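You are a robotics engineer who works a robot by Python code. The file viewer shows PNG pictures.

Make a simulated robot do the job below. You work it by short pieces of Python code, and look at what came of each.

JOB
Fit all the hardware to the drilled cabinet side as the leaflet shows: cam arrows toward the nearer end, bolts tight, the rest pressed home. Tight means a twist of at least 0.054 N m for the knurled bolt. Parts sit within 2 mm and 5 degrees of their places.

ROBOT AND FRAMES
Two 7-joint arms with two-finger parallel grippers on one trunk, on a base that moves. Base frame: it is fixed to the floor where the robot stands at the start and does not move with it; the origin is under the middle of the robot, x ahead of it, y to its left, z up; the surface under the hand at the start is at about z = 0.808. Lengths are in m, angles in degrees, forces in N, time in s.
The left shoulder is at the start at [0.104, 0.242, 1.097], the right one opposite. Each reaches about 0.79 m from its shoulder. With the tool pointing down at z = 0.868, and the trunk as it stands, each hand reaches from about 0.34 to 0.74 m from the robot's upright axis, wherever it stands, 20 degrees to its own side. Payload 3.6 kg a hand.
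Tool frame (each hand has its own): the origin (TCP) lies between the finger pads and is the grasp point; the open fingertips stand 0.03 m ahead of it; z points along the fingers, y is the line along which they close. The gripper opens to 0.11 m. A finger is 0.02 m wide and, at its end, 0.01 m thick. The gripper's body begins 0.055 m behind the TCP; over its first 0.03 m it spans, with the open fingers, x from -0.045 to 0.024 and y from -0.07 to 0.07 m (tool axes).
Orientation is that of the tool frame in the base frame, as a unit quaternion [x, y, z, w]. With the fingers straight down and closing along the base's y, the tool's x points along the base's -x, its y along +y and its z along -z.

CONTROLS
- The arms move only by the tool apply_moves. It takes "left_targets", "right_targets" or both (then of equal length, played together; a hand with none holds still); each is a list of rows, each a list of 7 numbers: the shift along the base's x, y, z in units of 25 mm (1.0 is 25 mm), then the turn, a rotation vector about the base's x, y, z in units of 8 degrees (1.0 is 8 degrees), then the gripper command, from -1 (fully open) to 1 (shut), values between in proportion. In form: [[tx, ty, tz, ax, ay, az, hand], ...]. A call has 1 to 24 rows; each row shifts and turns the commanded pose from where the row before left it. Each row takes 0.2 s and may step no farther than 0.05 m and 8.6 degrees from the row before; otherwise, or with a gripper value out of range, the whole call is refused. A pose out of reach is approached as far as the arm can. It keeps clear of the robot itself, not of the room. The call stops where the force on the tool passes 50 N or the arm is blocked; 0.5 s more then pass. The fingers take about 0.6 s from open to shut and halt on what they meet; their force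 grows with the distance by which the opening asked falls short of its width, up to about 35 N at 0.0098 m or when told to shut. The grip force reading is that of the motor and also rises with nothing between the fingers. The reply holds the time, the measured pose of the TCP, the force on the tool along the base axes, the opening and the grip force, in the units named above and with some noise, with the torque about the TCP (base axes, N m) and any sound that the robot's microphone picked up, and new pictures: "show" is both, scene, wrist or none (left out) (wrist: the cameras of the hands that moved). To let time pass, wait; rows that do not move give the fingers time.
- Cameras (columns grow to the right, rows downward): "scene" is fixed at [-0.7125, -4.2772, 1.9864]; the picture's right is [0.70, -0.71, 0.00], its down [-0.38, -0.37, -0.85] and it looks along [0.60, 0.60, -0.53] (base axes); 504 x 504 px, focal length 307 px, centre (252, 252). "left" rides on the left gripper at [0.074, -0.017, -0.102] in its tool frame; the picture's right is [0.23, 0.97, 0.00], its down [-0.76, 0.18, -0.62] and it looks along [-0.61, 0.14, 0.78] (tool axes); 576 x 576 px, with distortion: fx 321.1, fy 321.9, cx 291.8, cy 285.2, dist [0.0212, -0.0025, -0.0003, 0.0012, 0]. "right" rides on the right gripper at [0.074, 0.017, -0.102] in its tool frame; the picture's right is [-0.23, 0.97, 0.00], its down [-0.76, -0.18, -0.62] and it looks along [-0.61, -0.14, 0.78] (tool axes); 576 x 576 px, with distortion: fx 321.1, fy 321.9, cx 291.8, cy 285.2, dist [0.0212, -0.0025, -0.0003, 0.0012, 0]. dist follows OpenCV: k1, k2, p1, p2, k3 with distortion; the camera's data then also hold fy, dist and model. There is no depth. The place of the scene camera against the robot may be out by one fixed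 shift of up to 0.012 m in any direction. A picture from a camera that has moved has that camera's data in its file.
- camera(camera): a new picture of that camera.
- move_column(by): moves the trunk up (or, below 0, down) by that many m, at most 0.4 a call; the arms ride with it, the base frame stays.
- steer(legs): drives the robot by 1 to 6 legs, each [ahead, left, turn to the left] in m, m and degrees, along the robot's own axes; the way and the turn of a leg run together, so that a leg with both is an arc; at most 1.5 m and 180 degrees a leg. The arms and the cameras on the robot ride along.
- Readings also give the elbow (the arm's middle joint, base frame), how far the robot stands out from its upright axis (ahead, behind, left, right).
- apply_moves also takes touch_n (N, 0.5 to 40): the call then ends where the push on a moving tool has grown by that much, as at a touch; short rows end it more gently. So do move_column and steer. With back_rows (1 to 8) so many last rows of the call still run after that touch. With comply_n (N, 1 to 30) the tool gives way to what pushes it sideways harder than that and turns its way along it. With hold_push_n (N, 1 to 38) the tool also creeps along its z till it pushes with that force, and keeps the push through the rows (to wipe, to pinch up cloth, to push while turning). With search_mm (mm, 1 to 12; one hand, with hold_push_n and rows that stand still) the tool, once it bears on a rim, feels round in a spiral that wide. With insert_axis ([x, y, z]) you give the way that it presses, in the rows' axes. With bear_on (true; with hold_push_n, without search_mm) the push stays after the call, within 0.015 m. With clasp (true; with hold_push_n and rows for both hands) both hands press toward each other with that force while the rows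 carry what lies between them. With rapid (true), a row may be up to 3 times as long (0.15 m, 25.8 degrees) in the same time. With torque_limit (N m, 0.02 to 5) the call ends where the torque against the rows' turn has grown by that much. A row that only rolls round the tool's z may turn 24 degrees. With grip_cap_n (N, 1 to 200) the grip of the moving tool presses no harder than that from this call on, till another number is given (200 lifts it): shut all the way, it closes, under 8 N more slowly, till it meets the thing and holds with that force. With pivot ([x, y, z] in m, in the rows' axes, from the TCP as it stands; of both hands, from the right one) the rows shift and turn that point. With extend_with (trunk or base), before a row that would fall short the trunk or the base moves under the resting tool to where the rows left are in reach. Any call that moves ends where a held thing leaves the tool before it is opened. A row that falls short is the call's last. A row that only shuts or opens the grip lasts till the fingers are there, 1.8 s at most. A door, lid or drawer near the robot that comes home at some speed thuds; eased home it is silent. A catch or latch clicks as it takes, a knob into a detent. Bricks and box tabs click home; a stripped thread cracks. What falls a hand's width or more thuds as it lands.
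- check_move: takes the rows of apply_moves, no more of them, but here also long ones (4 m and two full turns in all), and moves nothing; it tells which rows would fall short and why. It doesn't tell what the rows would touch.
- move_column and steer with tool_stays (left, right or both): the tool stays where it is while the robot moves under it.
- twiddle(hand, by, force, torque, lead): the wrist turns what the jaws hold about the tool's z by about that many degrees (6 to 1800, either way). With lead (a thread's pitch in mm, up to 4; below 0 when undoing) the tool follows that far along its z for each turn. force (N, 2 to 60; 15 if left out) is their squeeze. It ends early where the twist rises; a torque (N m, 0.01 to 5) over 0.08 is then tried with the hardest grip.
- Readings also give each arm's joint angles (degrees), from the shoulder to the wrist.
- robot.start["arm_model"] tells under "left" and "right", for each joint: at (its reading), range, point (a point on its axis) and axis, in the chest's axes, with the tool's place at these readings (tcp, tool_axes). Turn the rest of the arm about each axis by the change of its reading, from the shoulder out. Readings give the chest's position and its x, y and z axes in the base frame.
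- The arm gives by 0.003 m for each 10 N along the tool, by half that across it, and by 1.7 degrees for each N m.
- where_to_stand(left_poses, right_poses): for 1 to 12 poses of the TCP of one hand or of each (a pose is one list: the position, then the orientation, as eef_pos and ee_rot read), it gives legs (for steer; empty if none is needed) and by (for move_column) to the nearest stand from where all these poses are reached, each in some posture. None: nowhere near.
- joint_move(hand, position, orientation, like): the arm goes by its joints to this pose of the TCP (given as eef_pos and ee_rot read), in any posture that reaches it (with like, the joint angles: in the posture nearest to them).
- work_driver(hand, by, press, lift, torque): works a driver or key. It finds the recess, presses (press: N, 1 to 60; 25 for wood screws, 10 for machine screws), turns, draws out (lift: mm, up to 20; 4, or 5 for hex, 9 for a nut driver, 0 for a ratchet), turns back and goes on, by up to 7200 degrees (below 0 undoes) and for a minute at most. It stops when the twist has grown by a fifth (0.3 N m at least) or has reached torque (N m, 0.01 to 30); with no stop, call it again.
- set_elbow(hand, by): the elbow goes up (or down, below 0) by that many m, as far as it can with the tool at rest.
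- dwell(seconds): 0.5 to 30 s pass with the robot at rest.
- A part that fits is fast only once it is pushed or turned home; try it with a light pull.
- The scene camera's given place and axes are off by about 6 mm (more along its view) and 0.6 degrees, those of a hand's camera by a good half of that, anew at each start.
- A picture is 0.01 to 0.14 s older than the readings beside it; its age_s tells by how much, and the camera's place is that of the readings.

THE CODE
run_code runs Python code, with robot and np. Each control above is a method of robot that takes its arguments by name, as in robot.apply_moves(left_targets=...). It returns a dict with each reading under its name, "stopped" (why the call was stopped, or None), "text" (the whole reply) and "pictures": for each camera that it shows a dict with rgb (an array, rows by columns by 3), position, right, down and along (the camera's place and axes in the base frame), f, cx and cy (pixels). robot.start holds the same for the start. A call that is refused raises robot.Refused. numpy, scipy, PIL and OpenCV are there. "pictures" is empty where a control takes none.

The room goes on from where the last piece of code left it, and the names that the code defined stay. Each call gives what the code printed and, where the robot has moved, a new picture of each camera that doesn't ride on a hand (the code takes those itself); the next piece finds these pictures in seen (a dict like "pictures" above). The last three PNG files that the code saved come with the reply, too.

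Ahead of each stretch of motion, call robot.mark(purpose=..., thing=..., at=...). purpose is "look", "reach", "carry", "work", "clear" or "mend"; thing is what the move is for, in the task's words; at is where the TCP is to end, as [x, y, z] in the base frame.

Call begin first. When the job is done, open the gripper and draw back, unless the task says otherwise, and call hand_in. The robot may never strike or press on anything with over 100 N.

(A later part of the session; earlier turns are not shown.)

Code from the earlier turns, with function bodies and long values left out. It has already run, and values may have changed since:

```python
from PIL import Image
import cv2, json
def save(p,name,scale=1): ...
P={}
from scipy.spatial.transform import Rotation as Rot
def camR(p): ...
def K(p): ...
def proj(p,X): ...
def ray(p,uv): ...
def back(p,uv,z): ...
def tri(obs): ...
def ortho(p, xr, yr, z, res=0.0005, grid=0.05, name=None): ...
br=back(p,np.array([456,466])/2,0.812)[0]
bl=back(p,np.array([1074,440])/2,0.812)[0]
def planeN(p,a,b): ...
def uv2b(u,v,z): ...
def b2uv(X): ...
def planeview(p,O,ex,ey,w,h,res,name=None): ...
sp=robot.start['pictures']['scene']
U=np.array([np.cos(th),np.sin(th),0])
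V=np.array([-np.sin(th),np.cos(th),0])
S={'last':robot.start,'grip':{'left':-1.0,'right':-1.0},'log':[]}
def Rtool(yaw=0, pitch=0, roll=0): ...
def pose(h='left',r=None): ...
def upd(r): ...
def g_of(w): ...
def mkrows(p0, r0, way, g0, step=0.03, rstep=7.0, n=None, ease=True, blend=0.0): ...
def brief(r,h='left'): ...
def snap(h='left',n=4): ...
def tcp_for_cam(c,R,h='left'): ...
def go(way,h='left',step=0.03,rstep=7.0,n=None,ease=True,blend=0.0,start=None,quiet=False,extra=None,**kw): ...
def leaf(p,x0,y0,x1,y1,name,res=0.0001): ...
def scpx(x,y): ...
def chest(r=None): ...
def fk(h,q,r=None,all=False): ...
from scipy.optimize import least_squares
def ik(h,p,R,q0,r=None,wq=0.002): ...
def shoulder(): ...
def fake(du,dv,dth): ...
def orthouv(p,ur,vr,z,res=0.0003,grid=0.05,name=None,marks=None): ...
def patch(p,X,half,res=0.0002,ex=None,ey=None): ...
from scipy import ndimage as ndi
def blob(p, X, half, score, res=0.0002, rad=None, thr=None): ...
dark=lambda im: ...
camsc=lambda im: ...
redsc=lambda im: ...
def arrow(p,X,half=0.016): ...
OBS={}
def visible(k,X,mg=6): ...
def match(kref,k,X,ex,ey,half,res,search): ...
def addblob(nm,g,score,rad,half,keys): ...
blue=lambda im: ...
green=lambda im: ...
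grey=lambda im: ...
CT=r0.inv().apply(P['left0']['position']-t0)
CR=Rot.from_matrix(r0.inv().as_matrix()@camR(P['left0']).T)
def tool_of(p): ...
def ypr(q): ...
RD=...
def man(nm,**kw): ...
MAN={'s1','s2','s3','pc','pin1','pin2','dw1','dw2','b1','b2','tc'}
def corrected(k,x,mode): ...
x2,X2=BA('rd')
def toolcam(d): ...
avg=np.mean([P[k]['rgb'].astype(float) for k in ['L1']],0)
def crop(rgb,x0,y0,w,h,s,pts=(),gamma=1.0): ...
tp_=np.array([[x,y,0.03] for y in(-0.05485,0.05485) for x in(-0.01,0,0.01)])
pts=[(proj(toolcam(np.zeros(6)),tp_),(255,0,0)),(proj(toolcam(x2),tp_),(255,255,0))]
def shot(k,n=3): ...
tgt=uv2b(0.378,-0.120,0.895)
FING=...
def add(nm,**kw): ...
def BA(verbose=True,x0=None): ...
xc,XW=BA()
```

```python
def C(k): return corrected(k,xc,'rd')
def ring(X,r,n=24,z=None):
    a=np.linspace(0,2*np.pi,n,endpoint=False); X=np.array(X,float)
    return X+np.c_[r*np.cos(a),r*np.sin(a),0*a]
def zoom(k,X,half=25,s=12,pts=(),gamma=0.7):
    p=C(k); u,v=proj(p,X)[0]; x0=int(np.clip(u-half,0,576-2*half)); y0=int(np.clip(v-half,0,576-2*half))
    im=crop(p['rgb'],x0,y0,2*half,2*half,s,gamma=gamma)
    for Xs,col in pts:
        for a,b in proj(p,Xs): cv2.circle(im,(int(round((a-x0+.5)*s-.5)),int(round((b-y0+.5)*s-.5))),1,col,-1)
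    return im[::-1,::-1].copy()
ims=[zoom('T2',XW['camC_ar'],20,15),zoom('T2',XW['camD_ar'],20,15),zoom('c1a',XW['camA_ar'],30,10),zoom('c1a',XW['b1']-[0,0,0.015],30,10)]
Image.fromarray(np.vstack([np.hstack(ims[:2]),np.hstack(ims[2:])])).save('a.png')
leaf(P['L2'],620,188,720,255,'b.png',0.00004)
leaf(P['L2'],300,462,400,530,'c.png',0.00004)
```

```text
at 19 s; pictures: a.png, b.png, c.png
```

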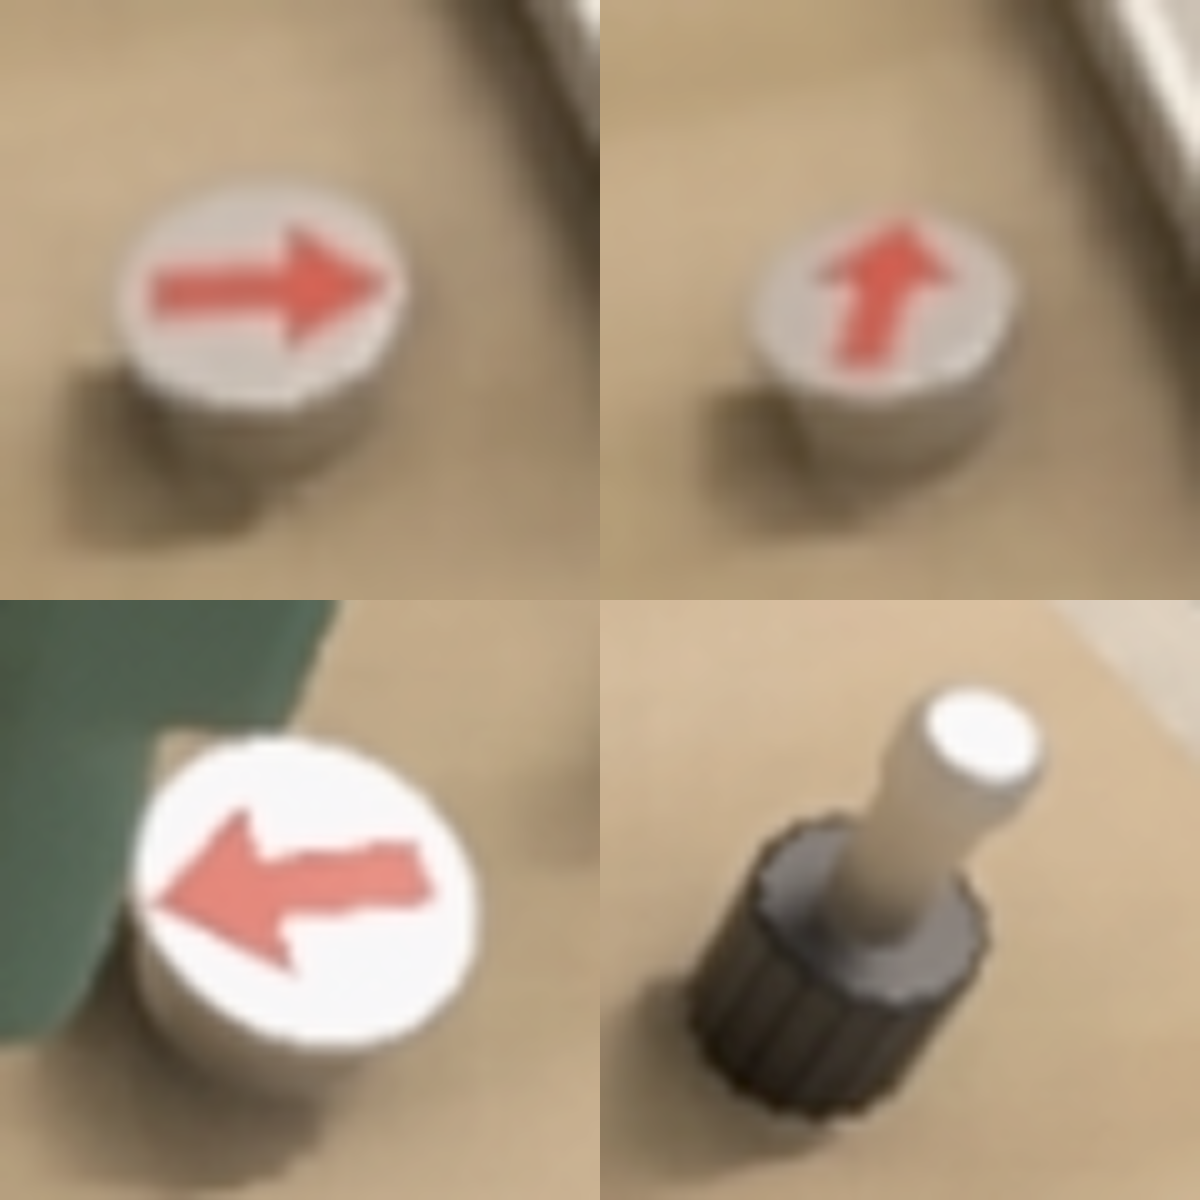

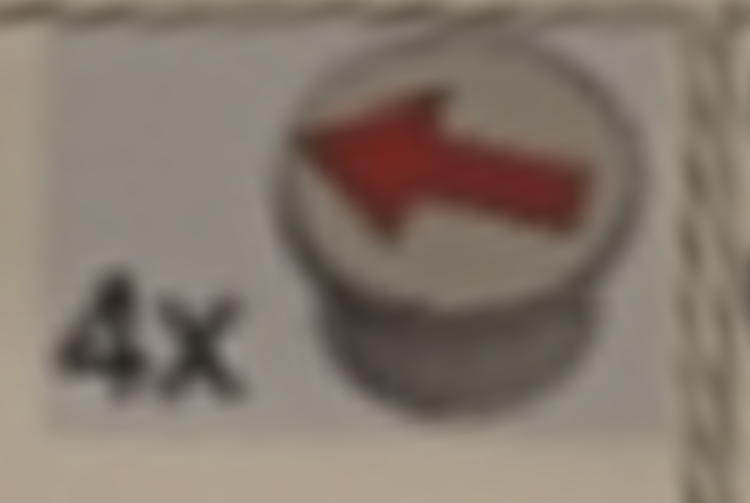

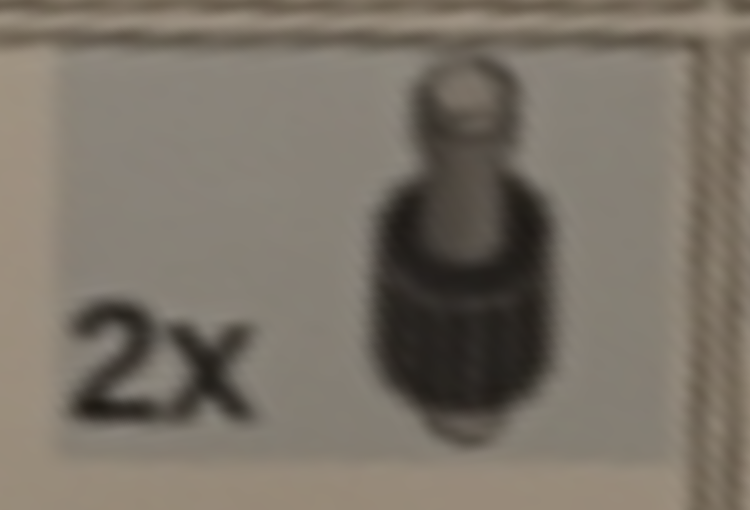

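```python
def edgefit(p,X,rad,score,dr=0.0025,n=72,sign=1,amask=None,it=3):
    # fit a circle in the level plane through X; score is high inside
    X=np.array(X,float); sc=cv2.GaussianBlur(score(p['rgb'].astype(np.float32)).astype(np.float32),(0,0),0.5)
    a=np.linspace(0,2*np.pi,n,endpoint=False)
    if amask is not None: a=a[amask(np.degrees(a))]
    D=np.cos(a)[:,None]*U+np.sin(a)[:,None]*V
    for i in range(it):
        rs=np.arange(max(rad-dr,0.0003),rad+dr,0.00005)
        XX=X+D[:,None,:]*rs[None,:,None]; uv=proj(p,XX.reshape(-1,3)).astype(np.float32).reshape(len(a),len(rs),2)
        s=cv2.remap(sc,uv[...,0],uv[...,1],cv2.INTER_CUBIC); g=-ndi.gaussian_filter1d(s,4,axis=1,order=1)*sign
        j=g.argmax(1); w=g.max(1); w=np.clip(w/np.percentile(w,60),0.05,1); E=(X+D*rs[j][:,None])[:,:2]
        f=lambda q:(np.linalg.norm(E-q[:2]*1e-3,axis=1)*1e3-q[2])*w
        so=least_squares(f,np.r_[X[:2]*1e3,rad*1e3],loss='cauchy',f_scale=0.12)
        X[:2]=so.x[:2]*1e-3; rad=so.x[2]*1e-3; dr=max(dr*0.6,0.001)
    return X,rad,float(np.median(np.abs(so.fun)))
bluech=lambda im:im[...,2]
for nm in ['camA','camB','camC','camD']:
    for k in ['T1','T2','c1a']:
        X=XW[nm+'_ar'].copy(); X[2]=0.8335
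        if k not in OBS[nm+'_ar']: continue
        c,r_,e=edgefit(C(k),X,0.0092,bluech); OBS.setdefault(nm,{})[k]=proj(C(k),c)[0]
        print(nm,k,np.round(b2uv(c),4),round(r_*2000,2),round(e,3),round(arrow(C(k),c)[1],1))
    X,e=tri([(C(k),v) for k,v in OBS[nm].items()]); print('  ',np.round(b2uv(X),4),e); XW[nm]=X
```

```text
camA T2 [ 0.3723 -0.1689  0.8335] 19.0 0.062 75.4
camA c1a [ 0.3724 -0.1686  0.8335] 18.96 0.048 75.4
   [ 0.3723 -0.1688  0.8335] [array([0.18, 0.06]), array([-0.24, -0.06])]
camB T2 [ 0.3804 -0.1187  0.8335] 18.87 0.053 31.7
camB c1a [ 0.3805 -0.1185  0.8335] 18.89 0.042 32.0
   [ 0.3804 -0.1186  0.8335] [array([ 0.15, -0.01]), array([-0.2 ,  0.01])]
camC T1 [ 0.527  -0.1296  0.8335] 18.77 0.047 -108.9
camC T2 [ 0.5279 -0.129   0.8335] 19.13 0.096 -108.7
   [ 0.527  -0.1292  0.8345] [array([0.54, 0.3 ]), array([-0.38,  0.04])]
camD T1 [ 0.5851 -0.132   0.8335] 18.88 0.054 -27.7
camD T2 [ 0.5869 -0.1315  0.8335] 18.89 0.081 -26.6
   [ 0.5844 -0.1316  0.8357] [array([0.56, 0.27]), array([-0.41,  0.03])]
at 19 s; pictures: none, as the robot has not moved
```

```python
TIP=0.0266
tgt=uv2b(0.3805,-0.1185,0.8335-0.003+TIP)
r=go([(tgt,Rtool(-35),g_of(0.034))],step=0.012,touch_n=5)
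print('err mm',np.round(b2uv(pose()[0]-tgt)*1000,2))
shot('c1b')
c,r_,e=edgefit(C('c1b'),uv2b(0.3805,-0.1185,0.8335),0.0095,bluech); print(np.round(b2uv(c),4),r_*2000,e)
def intool(X,ps=None):
    t,R=ps or pose(); return R.inv().apply(np.array(X)-t)
print('cam in tool',np.round(intool(c)*1000,2))
Image.fromarray(crop(P['c1b']['rgb'],210,170,160,140,7,gamma=0.7)[::-1,::-1]).save('a.png')
```

```text
t 20.7 left uvz [ 0.3788 -0.1186  0.857 ] ypr [-34.8  -0.1  -0.1] F [-0.6, -0.1, 0.0] T [-0.02, 0.01, 0.02] w 0.0335 gf 0.1 q [77.6, 23.8, -101.8, 111.2, 94.6, -94.4, 100.6] stopped None
err mm [-1.73 -0.14 -0.1 ]
[ 0.3786 -0.1189  0.8335] 18.863374649184657 0.04312693182779491
cam in tool [-1.00e-02 -2.50e-01  2.35e+01]
at 21 s; pictures: scene, a.png
```

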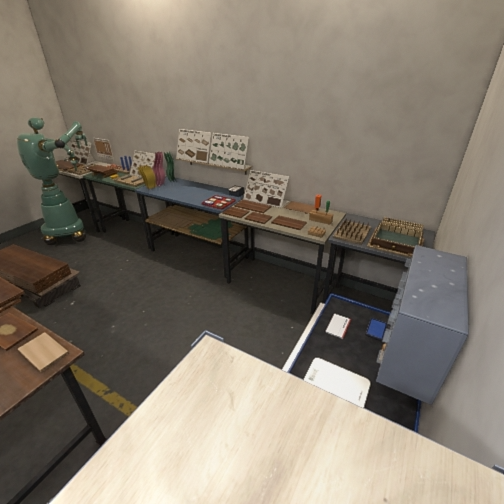

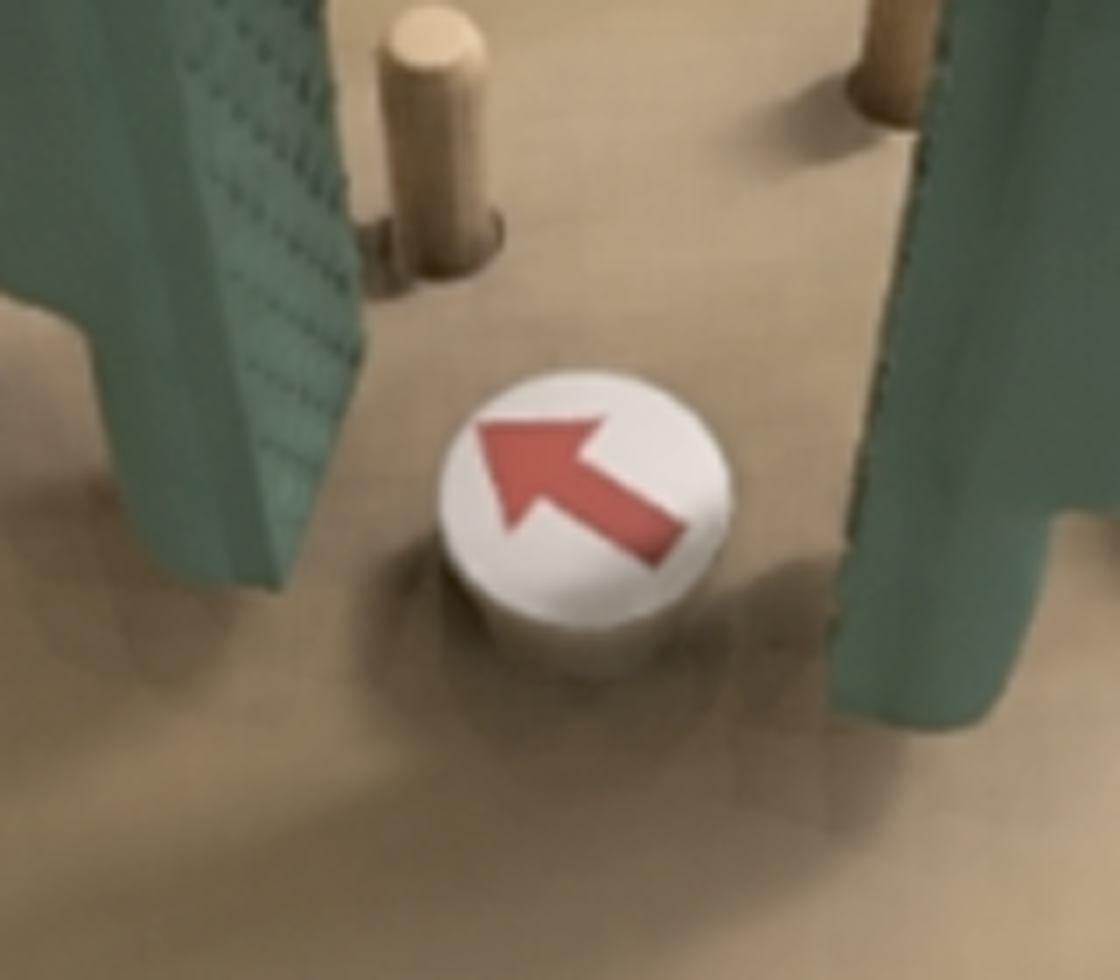

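```python
for k in ['T2','c1a','c1b']:
    t,R=tool_of(P[k]); pc=corrected(k,xc,'cam')
    print(k,'camera-derived',np.round(b2uv(t),4),np.round(ypr(R),2),'reading',np.round(b2uv(RD[k][0]),4),np.round(ypr(RD[k][1]),2),
      'camB by cam pose',np.round(b2uv(edgefit(pc,uv2b(0.3805,-0.1185,0.8335),0.0095,bluech)[0]),4))
print(np.round(b2uv(fk('left',S['last']['left_joint angles'])[0]),4))
def grip(g,h='left',**kw):
    r=upd(robot.apply_moves(**{h+'_targets':[[0,0,0,0,0,0,float(g)]]},**kw)); S['grip'][h]=float(g); brief(r,h); return r
robot.mark(purpose='reach',thing='cam',at=list(map(float,pose()[0])))
r=grip(1.0); print(r['text'])
shot('c1c')
c,r_,e=edgefit(C('c1c'),c,0.0095,bluech); print(np.round(b2uv(c),4),r_*2000,e,np.round(intool(c)*1000,2),arrow(C('c1c'),c)[1])
Image.fromarray(crop(P['c1c']['rgb'],210,170,160,140,7,gamma=0.7)[::-1,::-1]).save('a.png')
```

```text
T2 camera-derived [ 0.3957 -0.1252  0.9766] [-35.05  -0.07  -0.13] reading [ 0.3949 -0.124   0.9771] [-34.84  -0.     0.  ] camB by cam pose [ 0.3808 -0.12    0.8335]
c1a camera-derived [ 0.3794 -0.1205  0.8941] [-34.89  -0.17  -0.21] reading [ 0.3799 -0.1211  0.8944] [-34.84  -0.09  -0.13] camB by cam pose [ 0.3797 -0.1178  0.8335]
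c1b camera-derived [ 0.3812 -0.1174  0.8565] [-34.93  -0.2   -0.3 ] reading [ 0.3788 -0.1186  0.857 ] [-34.84  -0.09  -0.13] camB by cam pose [ 0.3806 -0.1175  0.8335]
[ 0.3794 -0.1175  0.8562]
t 21.2 left uvz [ 0.3792 -0.118   0.8569] ypr [-35.4  -0.2  -0. ] F [1.0, 0.0, 0.5] T [-0.02, -0.03, 0.0] w 0.0177 gf 34.7 q [77.7, 23.7, -101.8, 111.2, 94.8, -94.5, 100.1] stopped None
t: 21.2
left_eef_pos: [0.397, -0.0124, 0.8569]
left_ee_rot: [0.173, 0.985, 0.0, -0.002]
left_force: [1.0, 0.0, 0.5]
left_mean force: [0.3, -0.16, 0.04]
left_ft_torque: [-0.02, -0.03, 0.0]
left_width: 0.0177
left_finger_force: 34.7
left_joint angles: [77.7, 23.7, -101.8, 111.2, 94.8, -94.5, 100.1]
left_elbow: [0.3798, 0.2704, 1.1133]
right_eef_pos: [0.4075, -0.5126, 1.2203]
right_ee_rot: [0.461, 0.887, 0.001, 0.0]
right_force: [-0.2, -1.0, 0.3]
right_mean force: [0.0, -0.32, 0.05]
right_ft_torque: [-0.02, -0.01, 0.01]
right_width: 0.1102
right_finger_force: 0.0
right_joint angles: [148.1, 77.7, -111.9, 104.7, -135.6, 152.2, -159.9]
right_elbow: [0.1666, -0.6123, 1.2853]
left joints allow a turn about the tool's z of: [270.0, -70.0]
trunk travel left (down, up): [-0.332, 0.431]
robot x, y, heading: [0.0393, -0.0726, -0.2]
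stands out: [0.433, 0.311, 0.402, 0.607]
chest position: [0.0811, -0.0721, 1.2189]
chest axes: [[0.9928, -0.0002, -0.1198], [0.0002, 1.0, 0.0002], [0.1198, -0.0002, 0.9928]]
[ 0.3787 -0.118   0.8335] 18.83825306413762 0.05901252302111332 [ 0.34 -0.27 23.4 ] 37.81556678210013
at 21 s; pictures: scene, a.png
```

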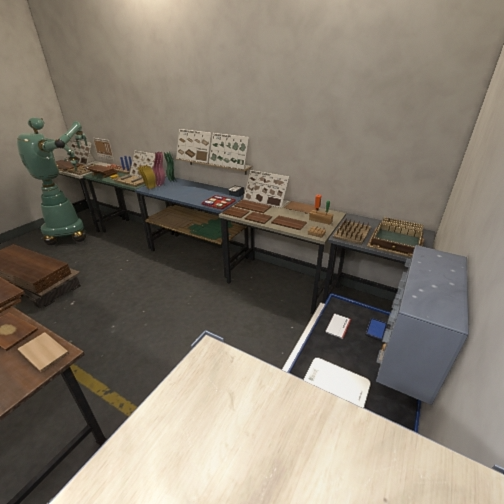

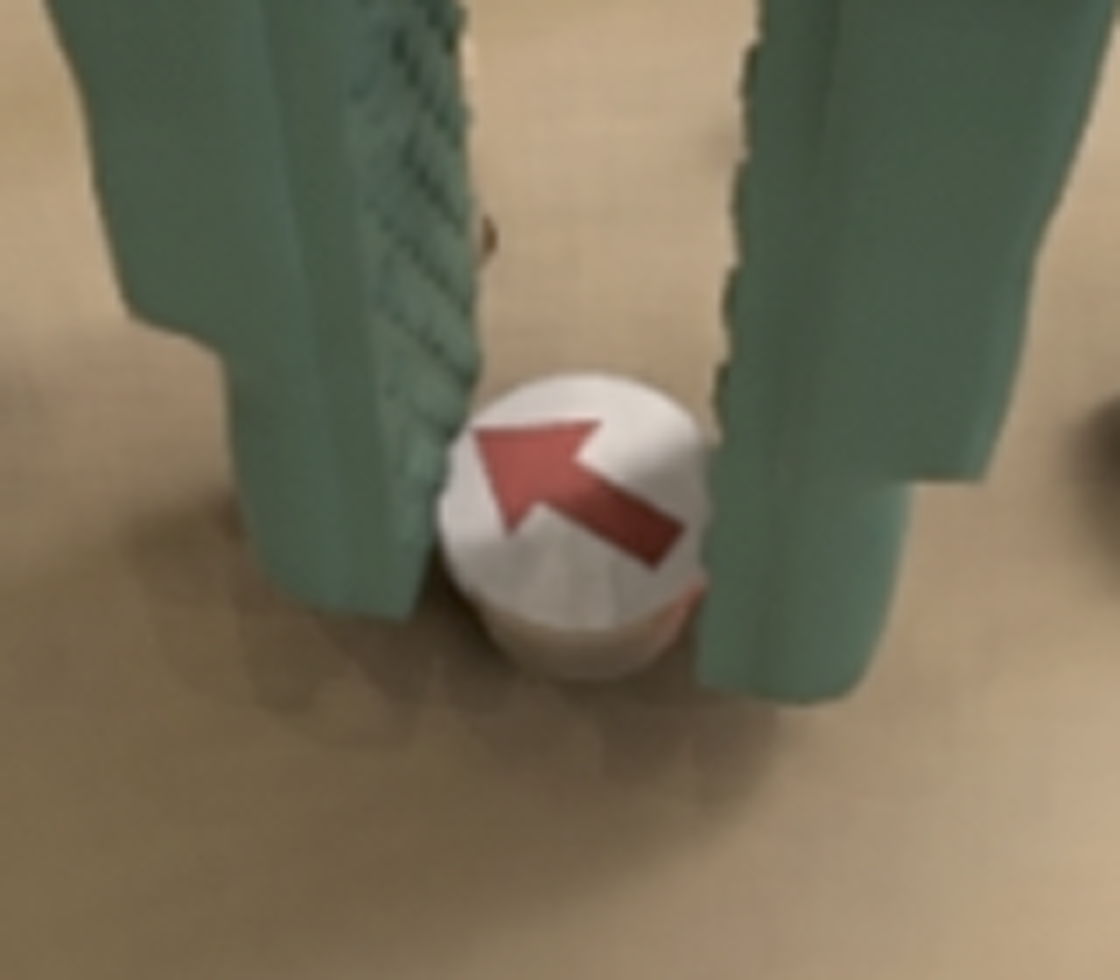

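```python
d=ray(sp,scpx(365,60))[0]; t_=(0.83-sp['position']@U)/(d@U); print('room corner',b2uv(sp['position']+t_*d))
redsc=lambda im:(im[...,0]-0.5*(im[...,1]+im[...,2]))/(im.sum(-1)+30)
def arrow(p,X,half=0.0105):
    im,XX=patch(p,X,half,0.0001); s=redsc(im.astype(float)); rr_=np.linalg.norm(XX-X,axis=2); s[rr_>0.0092]=0
    thr=(np.percentile(s[rr_<0.009],90)+np.percentile(s[rr_<0.009],35))*0.42; lab,k=ndi.label(s>thr)
    i=max(range(1,k+1),key=lambda i:(lab==i).sum()); m=lab==i
    pts=b2uv(XX[m])[:,:2]; c=pts.mean(0); w,vv=np.linalg.eigh(np.cov((pts-c).T)); d=vv[:,1]
    a=(pts-c)@d; b=(pts-c)@np.array([-d[1],d[0]])
    if (a*b*b).mean()<0: d=-d
    return XX[m].mean(0),np.degrees(np.arctan2(d[1],d[0])),m.sum()*0.1**2
print([ (k,np.round(arrow(C(k),edgefit(C(k),c,0.0095,bluech)[0])[1:],1)) for k in ['c1a','c1b','c1c']])
p0,r0=pose()
tgt=uv2b(0.376,0.507,0.897)
way=[(p0+[0,0,0.03],r0,1),(uv2b(0.385,-0.07,0.94),Rtool(-30),1),(uv2b(0.41,0.22,0.95),Rtool(-3),1),(uv2b(0.38,0.48,0.925),Rtool(21),1),(tgt,Rtool(23),1)]
rows=mkrows(p0,r0,way,1,step=0.04,blend=0.5); print(len(rows),robot.check_move(left_targets=rows)['text'])
```

```text
room corner [0.83       0.6460606  1.30986082]
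[('c1a', array([31.8, 67. ])), ('c1b', array([32. , 67.5])), ('c1c', array([33.1, 66.2]))]
19 every row is in reach
at 21 s; pictures: scene
```

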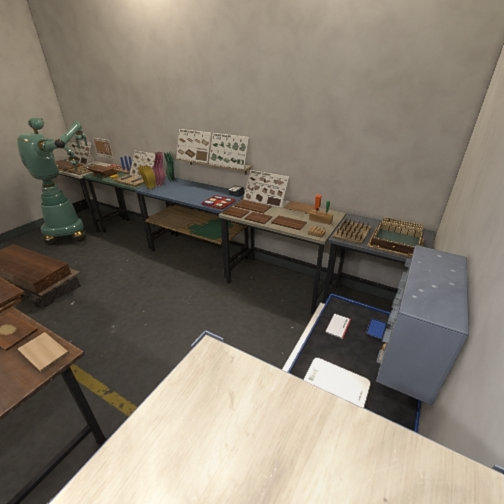

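```python
sc=seen['scene']; 
lines=[]
for v,col in [(0.65,(255,0,0)),(1.0,(0,255,0)),(1.4,(0,128,255))]:
    X=[uv2b(0.83,v,z) for z in np.linspace(0,2.2,23)]+[uv2b(u,v,0) for u in np.linspace(-1.5,0.83,24)]
    lines.append((proj(sc,X),col))
lines.append((proj(sc,[uv2b(0.83,v,0) for v in np.linspace(-2,0.6,27)]+[uv2b(0.30,v,0.8) for v in np.linspace(-2,0.6,27)]+[[0.039,-0.073,0],pose()[0],br,bl]),(255,255,0)))
Image.fromarray(crop(sc['rgb'],0,0,200,280,5,lines,0.6)).save('a.png')
Image.fromarray(crop(P['left0']['rgb'],376,100,200,300,4,(),0.6)).save('b.png')
```

```text
at 21 s; pictures: a.png, b.png
```

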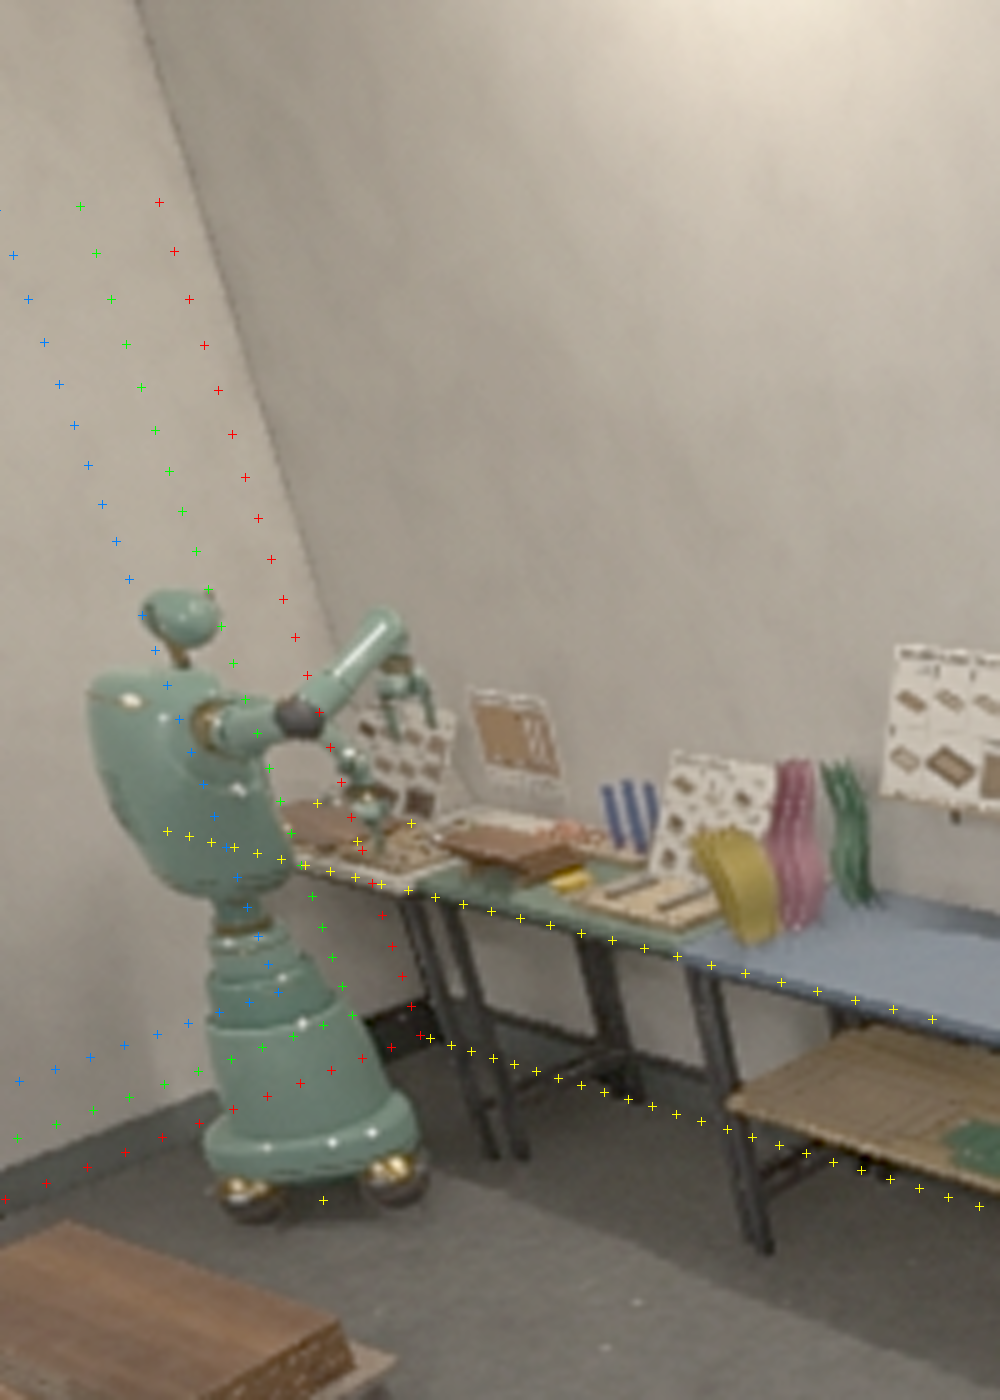

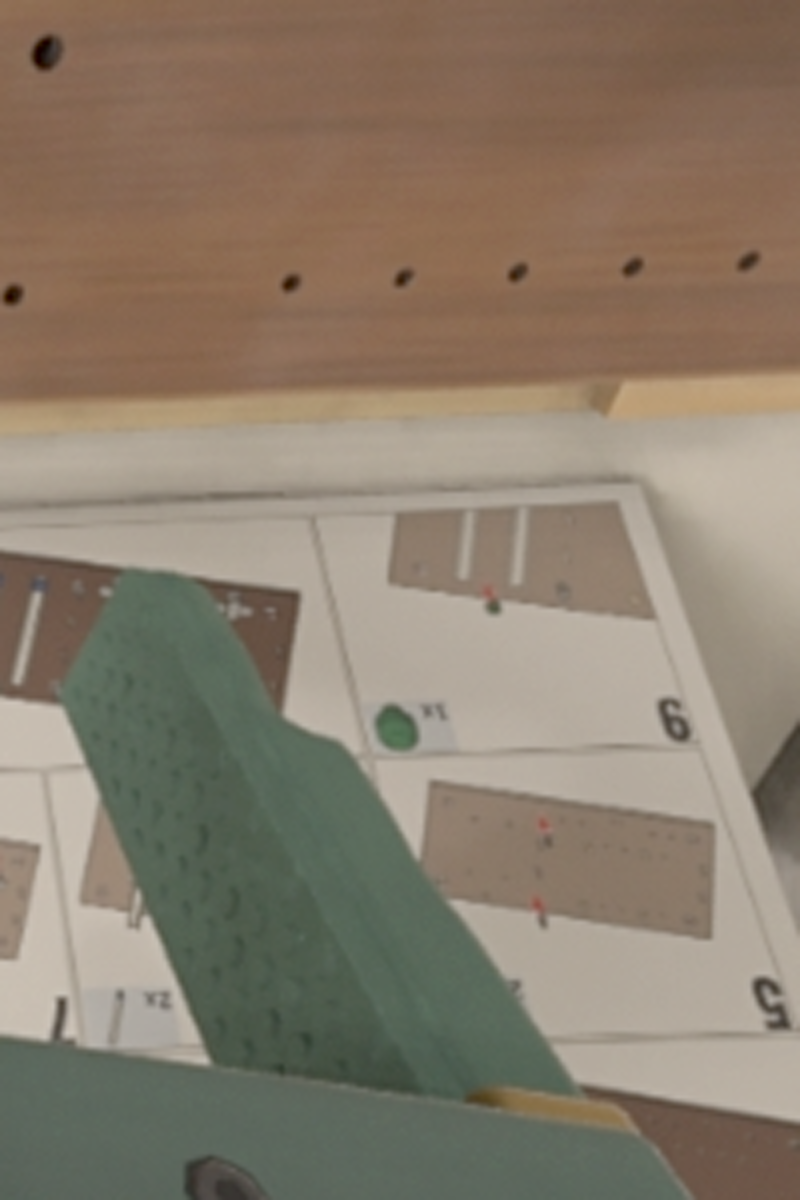

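```python
print(b2uv(back(C('left0'),[(564.7,297.5),(575,280)],0.80)))
Image.fromarray(np.hstack([crop(P['L1']['rgb'],456,150,120,260,4,(),0.7),crop(P['L2']['rgb'],456,150,120,260,4,(),0.7)])).save('a.png')
q=np.array(S['last']['left_joint angles'])
for w in way[1:]+[(uv2b(0.566,0.507,0.87),Rtool(0),1),(uv2b(0.44,0.523,0.87),Rtool(0),1)]:
    q,e1,e2=ik('left',w[0],w[1],q); p_,R_,pts_,_=fk('left',q,all=True)
    print(np.round(q),'elbow',np.round(b2uv(pts_[3]),3),'wrist',np.round(b2uv(pts_[5]),3))
print(robot.start['stands out'],robot.start['left_eef_pos'],robot.start['left_elbow'])
```

```text
[[0.79714001 0.58709192 0.8       ]
 [0.76052891 0.58490085 0.8       ]]
[  90.   34. -100.  125.  107.  -98.  108.] elbow [0.444 0.209 1.177] wrist [ 0.385 -0.07   1.13 ]
[  90.   94. -101.  134.  105.  -92.   81.] elbow [0.231 0.437 1.211] wrist [0.41 0.22 1.14]
[  96.  117. -108.  100.  111.  -84.   45.] elbow [0.108 0.448 1.209] wrist [0.38  0.48  1.115]
[  98.  115. -115.   93.  111.  -79.   39.] elbow [0.117 0.448 1.202] wrist [0.376 0.507 1.087]
[  79.   72. -106.   39.  135.  -77.   -0.] elbow [0.329 0.384 1.171] wrist [0.566 0.507 1.06 ]
[  77.   98. -106.   75.  122.  -66.    5.] elbow [0.209 0.443 1.215] wrist [0.44  0.523 1.06 ]
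[0.498, 0.275, 0.556, 0.384] [0.4434, 0.2769, 1.0968] [0.267, 0.4859, 1.2024]
at 21 s; pictures: a.png
```

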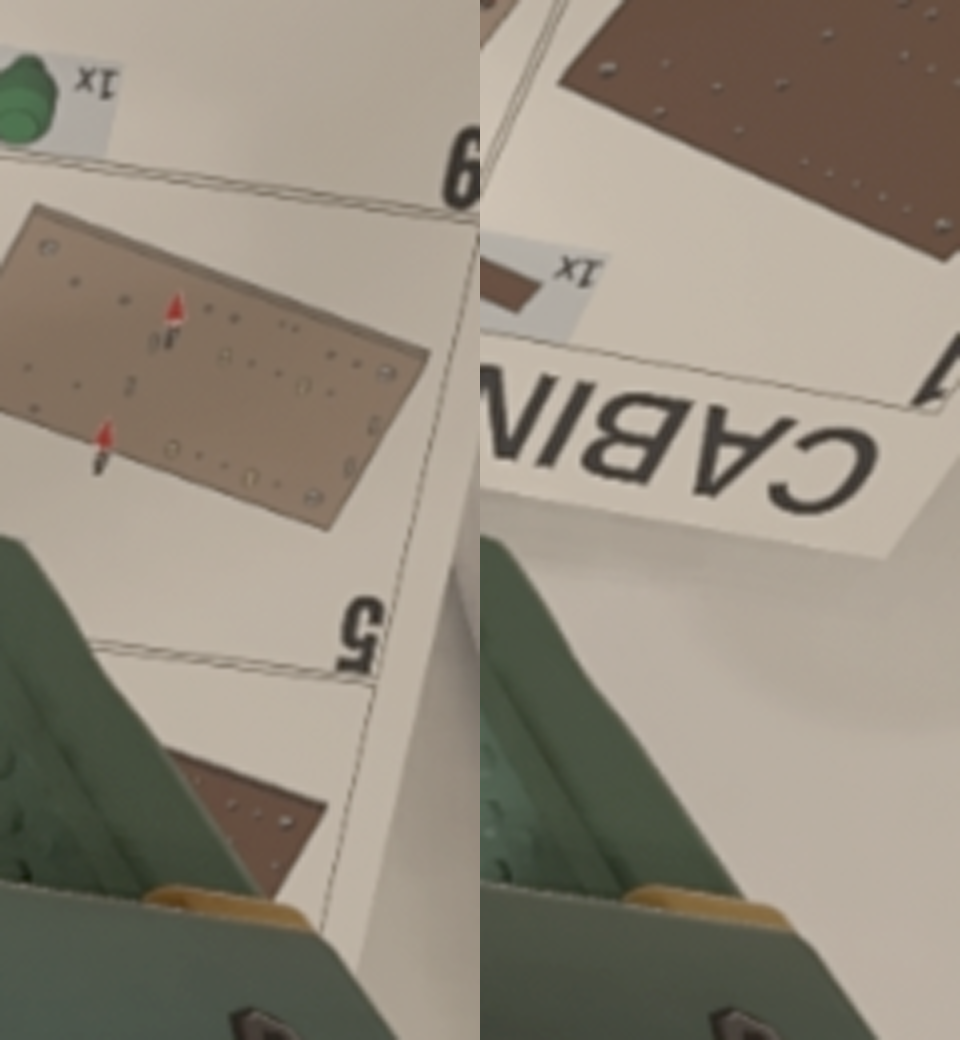

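```python
robot.mark(purpose='carry',thing='cam',at=list(map(float,uv2b(0.376,0.507,0.853))))
way=[(p0+[0,0,0.035],r0,1),(uv2b(0.385,-0.07,0.945),Rtool(-30),1),(uv2b(0.41,0.20,0.99),Rtool(-3),1),(uv2b(0.405,0.375,0.99),Rtool(15),1)]
r=go(way,step=0.04,blend=0.5); print(r['stands out'],b2uv(r['left_elbow']))
shot('p1'); Image.fromarray(crop(P['p1']['rgb'],0,0,576,400,2,(),0.8)[::-1,::-1]).save('a.png')
orthouv(C('p1'),(0.30,0.75),(0.15,0.80),0.827,res=0.0005,name='b.png')
```

```text
t 24.8 left uvz [0.4058 0.3766 0.9906] ypr [15.2  0.4  0.1] F [0.6, 0.1, -0.4] T [-0.04, 0.0, 0.01] w 0.0177 gf 34.6 q [97.4, 113.8, -97.6, 118.8, 117.2, -100.6, 67.0] stopped None
[0.433, 0.311, 0.61, 0.606] [0.12483836 0.44865581 1.2163    ]
at 25 s; pictures: scene, a.png, b.png
```

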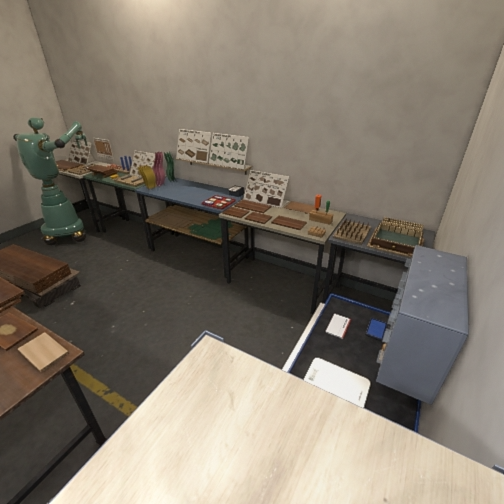

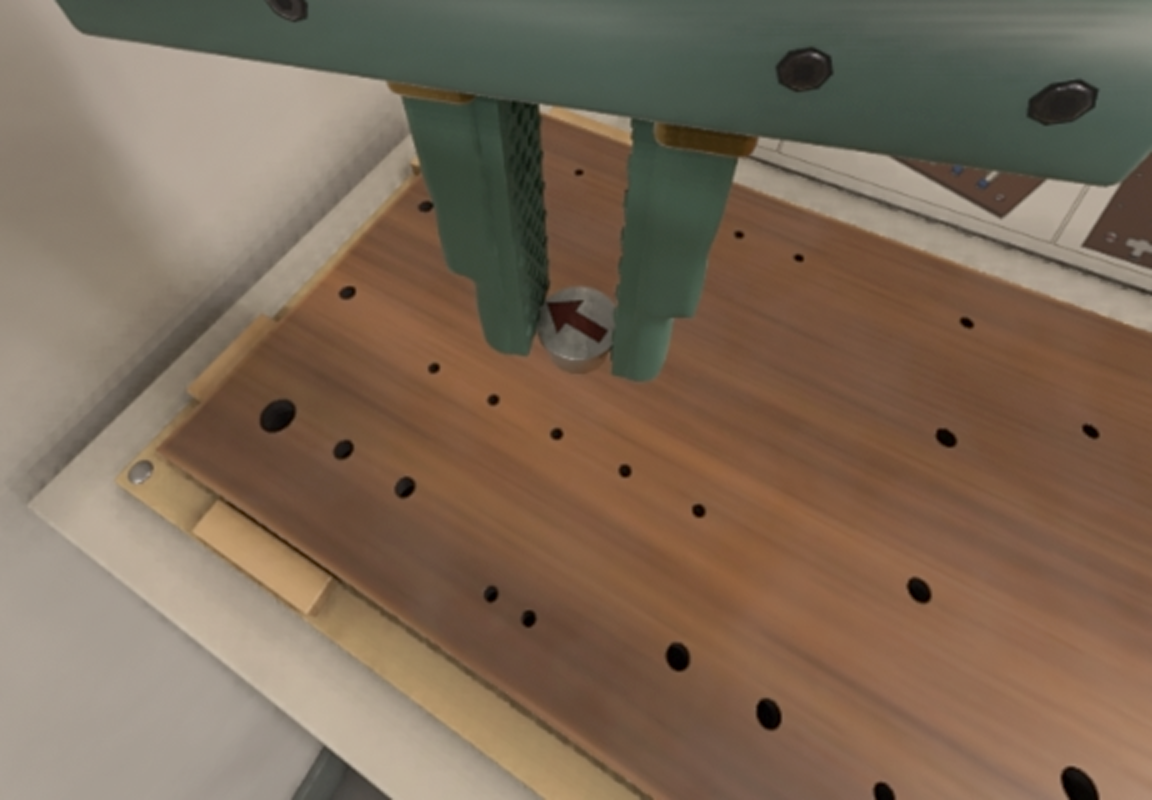

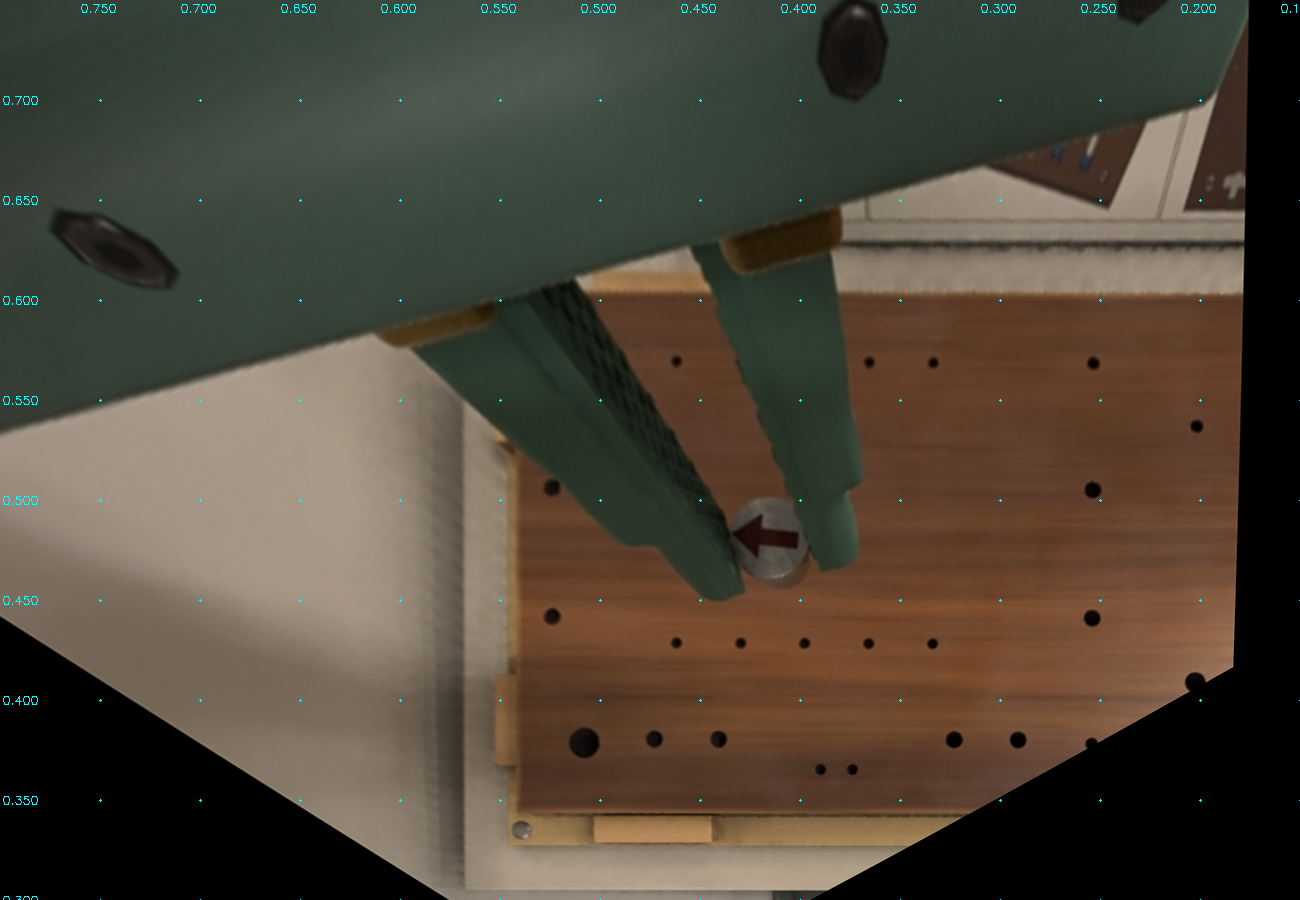

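```python
p=C('p1')
Image.fromarray(crop(p['rgb'],370,0,80,50,14,(),0.6)).save('a.png')
for x,y in [(322,748),(293,797),(350,768),(330,797)]:
    uv=(575.25-x/2,399.25-y/2); print(uv,[np.round(b2uv(back(p,uv,z))[0],3) for z in (0,0.08,0.12)])
print(b2uv(p['position']))
print('table end',b2uv(back(p,[(575.25-30/2,399.25-505/2),(575.25-400/2,399.25-150/2)],0.80)))
print(r['text'])
```

```text
(414.25, 25.25) [array([0.198, 0.64 , 0.   ]), array([0.209, 0.618, 0.08 ]), array([0.214, 0.607, 0.12 ])]
(428.75, 0.75) [array([0.145, 0.639, 0.   ]), array([0.159, 0.617, 0.08 ]), array([0.166, 0.606, 0.12 ])]
(400.25, 15.25) [array([0.2  , 0.594, 0.   ]), array([0.21 , 0.575, 0.08 ]), array([0.215, 0.566, 0.12 ])]
(410.25, 0.75) [array([0.167, 0.597, 0.   ]), array([0.18 , 0.579, 0.08 ]), array([0.186, 0.569, 0.12 ])]
[0.33796067 0.34137222 1.09283259]
table end [[0.30316315 0.58908606 0.8       ]
 [0.55543923 0.58694676 0.8       ]]
t: 24.8
left_eef_pos: [0.2904, 0.4713, 0.9906]
left_ee_rot: [-0.265, 0.964, 0.002, 0.003]
left_force: [0.6, 0.1, -0.4]
left_ft_torque: [-0.04, 0.0, 0.01]
left_width: 0.0177
left_finger_force: 34.6
left_joint angles: [97.4, 113.8, -97.6, 118.8, 117.2, -100.6, 67.0]
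left_elbow: [0.0004, 0.4657, 1.2163]
right_eef_pos: [0.4075, -0.5123, 1.2203]
right_ee_rot: [0.461, 0.887, 0.001, 0.0]
right_force: [0.4, -0.3, 0.1]
right_ft_torque: [-0.02, -0.01, -0.03]
right_width: 0.1102
right_finger_force: 0.2
right_joint angles: [147.9, 77.8, -111.9, 104.8, -135.5, 151.9, -159.8]
right_elbow: [0.1662, -0.6122, 1.2828]
left joints allow a turn about the tool's z of: [270.0, -110.0]
trunk travel left (down, up): [-0.332, 0.431]
robot x, y, heading: [0.0393, -0.0726, -0.2]
stands out: [0.433, 0.311, 0.61, 0.606]
chest position: [0.0813, -0.0719, 1.2199]
chest axes: [[0.9929, -0.0002, -0.1192], [0.0001, 1.0, -0.0001], [0.1192, 0.0001, 0.9929]]
at 25 s; pictures: a.png
```

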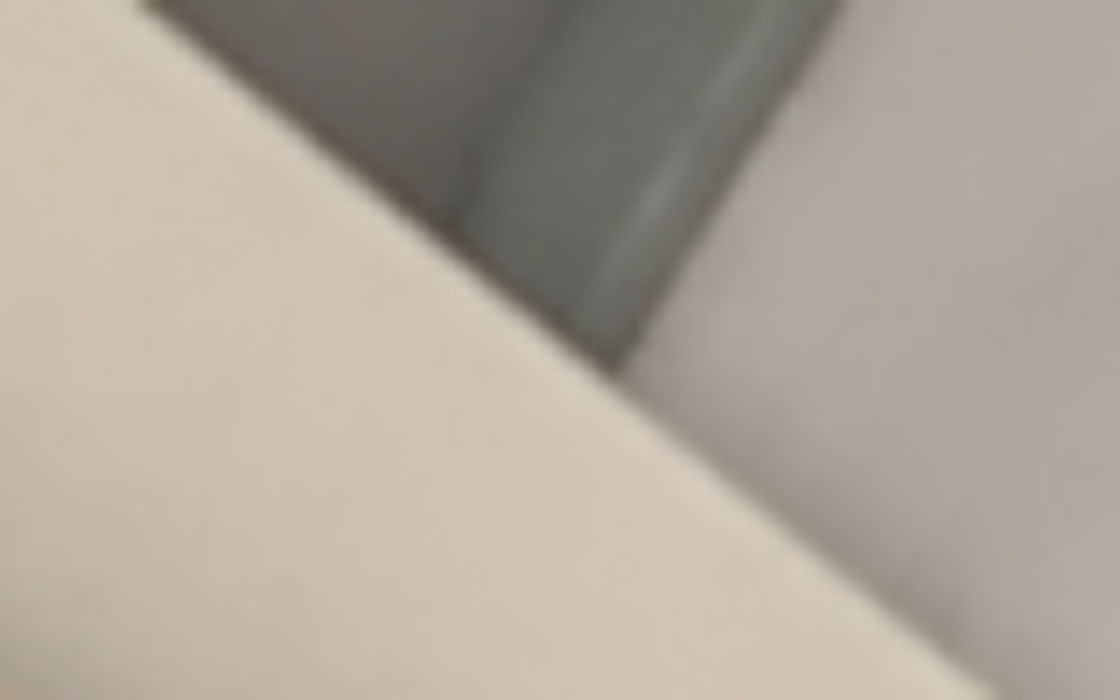

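```python
ZP=0.8272
darkl=lambda im:-np.sqrt(im[...,0]+3)
HG={'cNL':(0.379,0.508,7.3),'cNR':(0.376,0.093,7.3),'cFR':(0.566,0.093,7.3),'cFL':(0.569,0.508,7.3),
'dLN':(0.442,0.524,4),'dLF':(0.506,0.524,4),'dMN':(0.441,0.254,4),'dMF':(0.505,0.2535,4),
'bN':(0.378,0.254,3),'bF':(0.5685,0.2535,3),
'r1N':(0.409,0.202,5),'r1F':(0.537,0.2015,3),'r2N':(0.409,0.142,5),'r2F':(0.537,0.1415,3),'bump':(0.585,0.172,3),
'h1a':(0.3805,0.473,4),'h1b':(0.3805,0.441,4),'h2a':(0.380,0.323,4),'h2b':(0.380,0.291,4),'ka':(0.3655,0.390,2.5),'kb':(0.3655,0.374,2.5)}
for i in range(5):
    HG['pN%d'%(i+1)]=(0.4285,0.462-0.032*i,2.5); HG['pF%d'%(i+1)]=(0.569,0.462-0.032*i,2.5)
HM={}
for nm,(u,v,r_) in HG.items():
    for k in ['p1','left0']:
        X=uv2b(u,v,ZP); uv=proj(C(k),X)[0]
        if not(5<uv[0]<570 and 5<uv[1]<330): continue
        try:
            c0,rb,*_=blob(C(k),X,0.012 if r_<6 else 0.016,dark,rad=r_*1e-3)
            c,rr_,e=edgefit(C(k),c0,rb,darkl,dr=0.0012)
        except Exception as ex: continue
        if abs(rr_*1000-r_)<1 and np.linalg.norm(c-X)<0.006:
            HM.setdefault(nm,{})[k]=b2uv(c)[:2]; print(nm,k,np.round(b2uv(c)[:2]*1000,1),round(rr_*2000,2),round(e,2))
TOPZ=0.0234
def held_cam(k):
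    t,R=RD[k]; c,r_,e=edgefit(C(k),t+R.apply([0.0003,0,TOPZ]),0.0095,bluech,dr=0.0015,amask=lambda a:np.abs(np.cos(np.radians(a-ypr(R)[0])))>0.45,sign=1)
    return c,r_,e
t,R=RD['p1']; print('arrow',arrow(C('p1'),t+R.apply([0.0003,-0.0003,TOPZ]))[1:],ypr(R))
```

```text
cNL p1 [378.8 507.9] 14.56 0.14
cFR left0 [566.4  92.8] 14.25 0.17
dLN p1 [441.8 523.9] 7.41 0.14
dLF p1 [506.5 524.2] 7.69 0.15
dMN p1 [441.1 254.2] 7.77 0.1
dMN left0 [440.3 250.8] 7.68 0.11
dMF p1 [505.1 253.8] 7.51 0.14
dMF left0 [504.1 250.5] 7.47 0.1
bF p1 [568.3 253.6] 5.01 0.18
bF left0 [566.3 250.2] 4.86 0.09
r1F p1 [536.9 201.9] 5.59 0.15
r1F left0 [535.7 198.5] 5.5 0.12
r2F left0 [535.3 138.7] 5.5 0.15
bump left0 [584.6 168.4] 6.78 0.22
h1a p1 [380.6 472.9] 7.8 0.09
h1b p1 [380.7 441. ] 7.88 0.09
h2a p1 [380.4 323.1] 7.76 0.06
h2b p1 [380.3 291.2] 7.76 0.05
ka p1 [365.5 390. ] 4.75 0.05
kb p1 [365.5 374. ] 4.73 0.09
pN1 p1 [428.6 461.9] 4.66 0.13
pF1 p1 [569.6 462. ] 4.61 0.09
pN2 p1 [428.7 429.7] 4.62 0.11
pF2 left0 [566.9 424.5] 4.66 0.11
pN3 p1 [428.4 398. ] 4.62 0.1
pF3 left0 [567.2 392.9] 4.56 0.12
pN4 p1 [428.4 365.9] 4.81 0.07
pN4 left0 [427.9 361.4] 4.8 0.05
pF4 p1 [569.2 365.7] 4.21 0.09
pF4 left0 [566.9 360.8] 4.43 0.17
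pN5 p1 [428.3 333.9] 4.62 0.09
pN5 left0 [427.8 329.9] 5.02 0.09
pF5 p1 [568.7 333.5] 3.99 0.1
pF5 left0 [566.7 329.2] 4.36 0.13
arrow (np.float64(83.67899015957916), np.float64(62.710000000000015)) [15.24100615  0.3923182   0.12989592]
at 25 s; pictures: none, as the robot has not moved
```

```python
tgt=uv2b(0.3788,0.507,0.895)
r=go([(uv2b(0.385,0.49,0.93),Rtool(21),1),(tgt,Rtool(21.6),1)],step=0.03,blend=0.5); print(r['stands out'],b2uv(r['left_elbow']))
shot('c1d'); Image.fromarray(crop(P['c1d']['rgb'],200,130,180,170,6,(),0.7)[::-1,::-1]).save('a.png')
c,rr_,e=edgefit(C('c1d'),uv2b(0.3788,0.508,ZP),0.0073,darkl,dr=0.003); print(np.round(b2uv(c)*1000,1),rr_*2000,e,np.round(intool(c)*1000,2))
t,R=RD['c1d']; print('arrow',arrow(C('c1d'),t+R.apply([0.0003,-0.0003,TOPZ]))[1:],ypr(R))
Image.fromarray(crop(P['c1d']['rgb'],0,0,576,400,2,(),0.8)[::-1,::-1]).save('b.png')
```

```text
t 26.7 left uvz [0.3774 0.5057 0.8944] ypr [21.6  0.1 -0. ] F [1.1, -0.3, 0.2] T [0.0, 0.01, 0.0] w 0.0177 gf 34.9 q [104.8, 116.2, -117.5, 92.5, 109.2, -82.6, 38.7] stopped None
[0.433, 0.311, 0.72, 0.606] [0.11323424 0.44647766 1.1856    ]
[377.3 506.2 827.2] 14.890881017393946 0.0672039103520441 [-1.00e-02  5.10e-01  6.72e+01]
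arrow (np.float64(90.31739019634159), np.float64(66.36000000000001)) [21.58737323  0.10865144 -0.03644642]
at 27 s; pictures: scene, a.png, b.png
```

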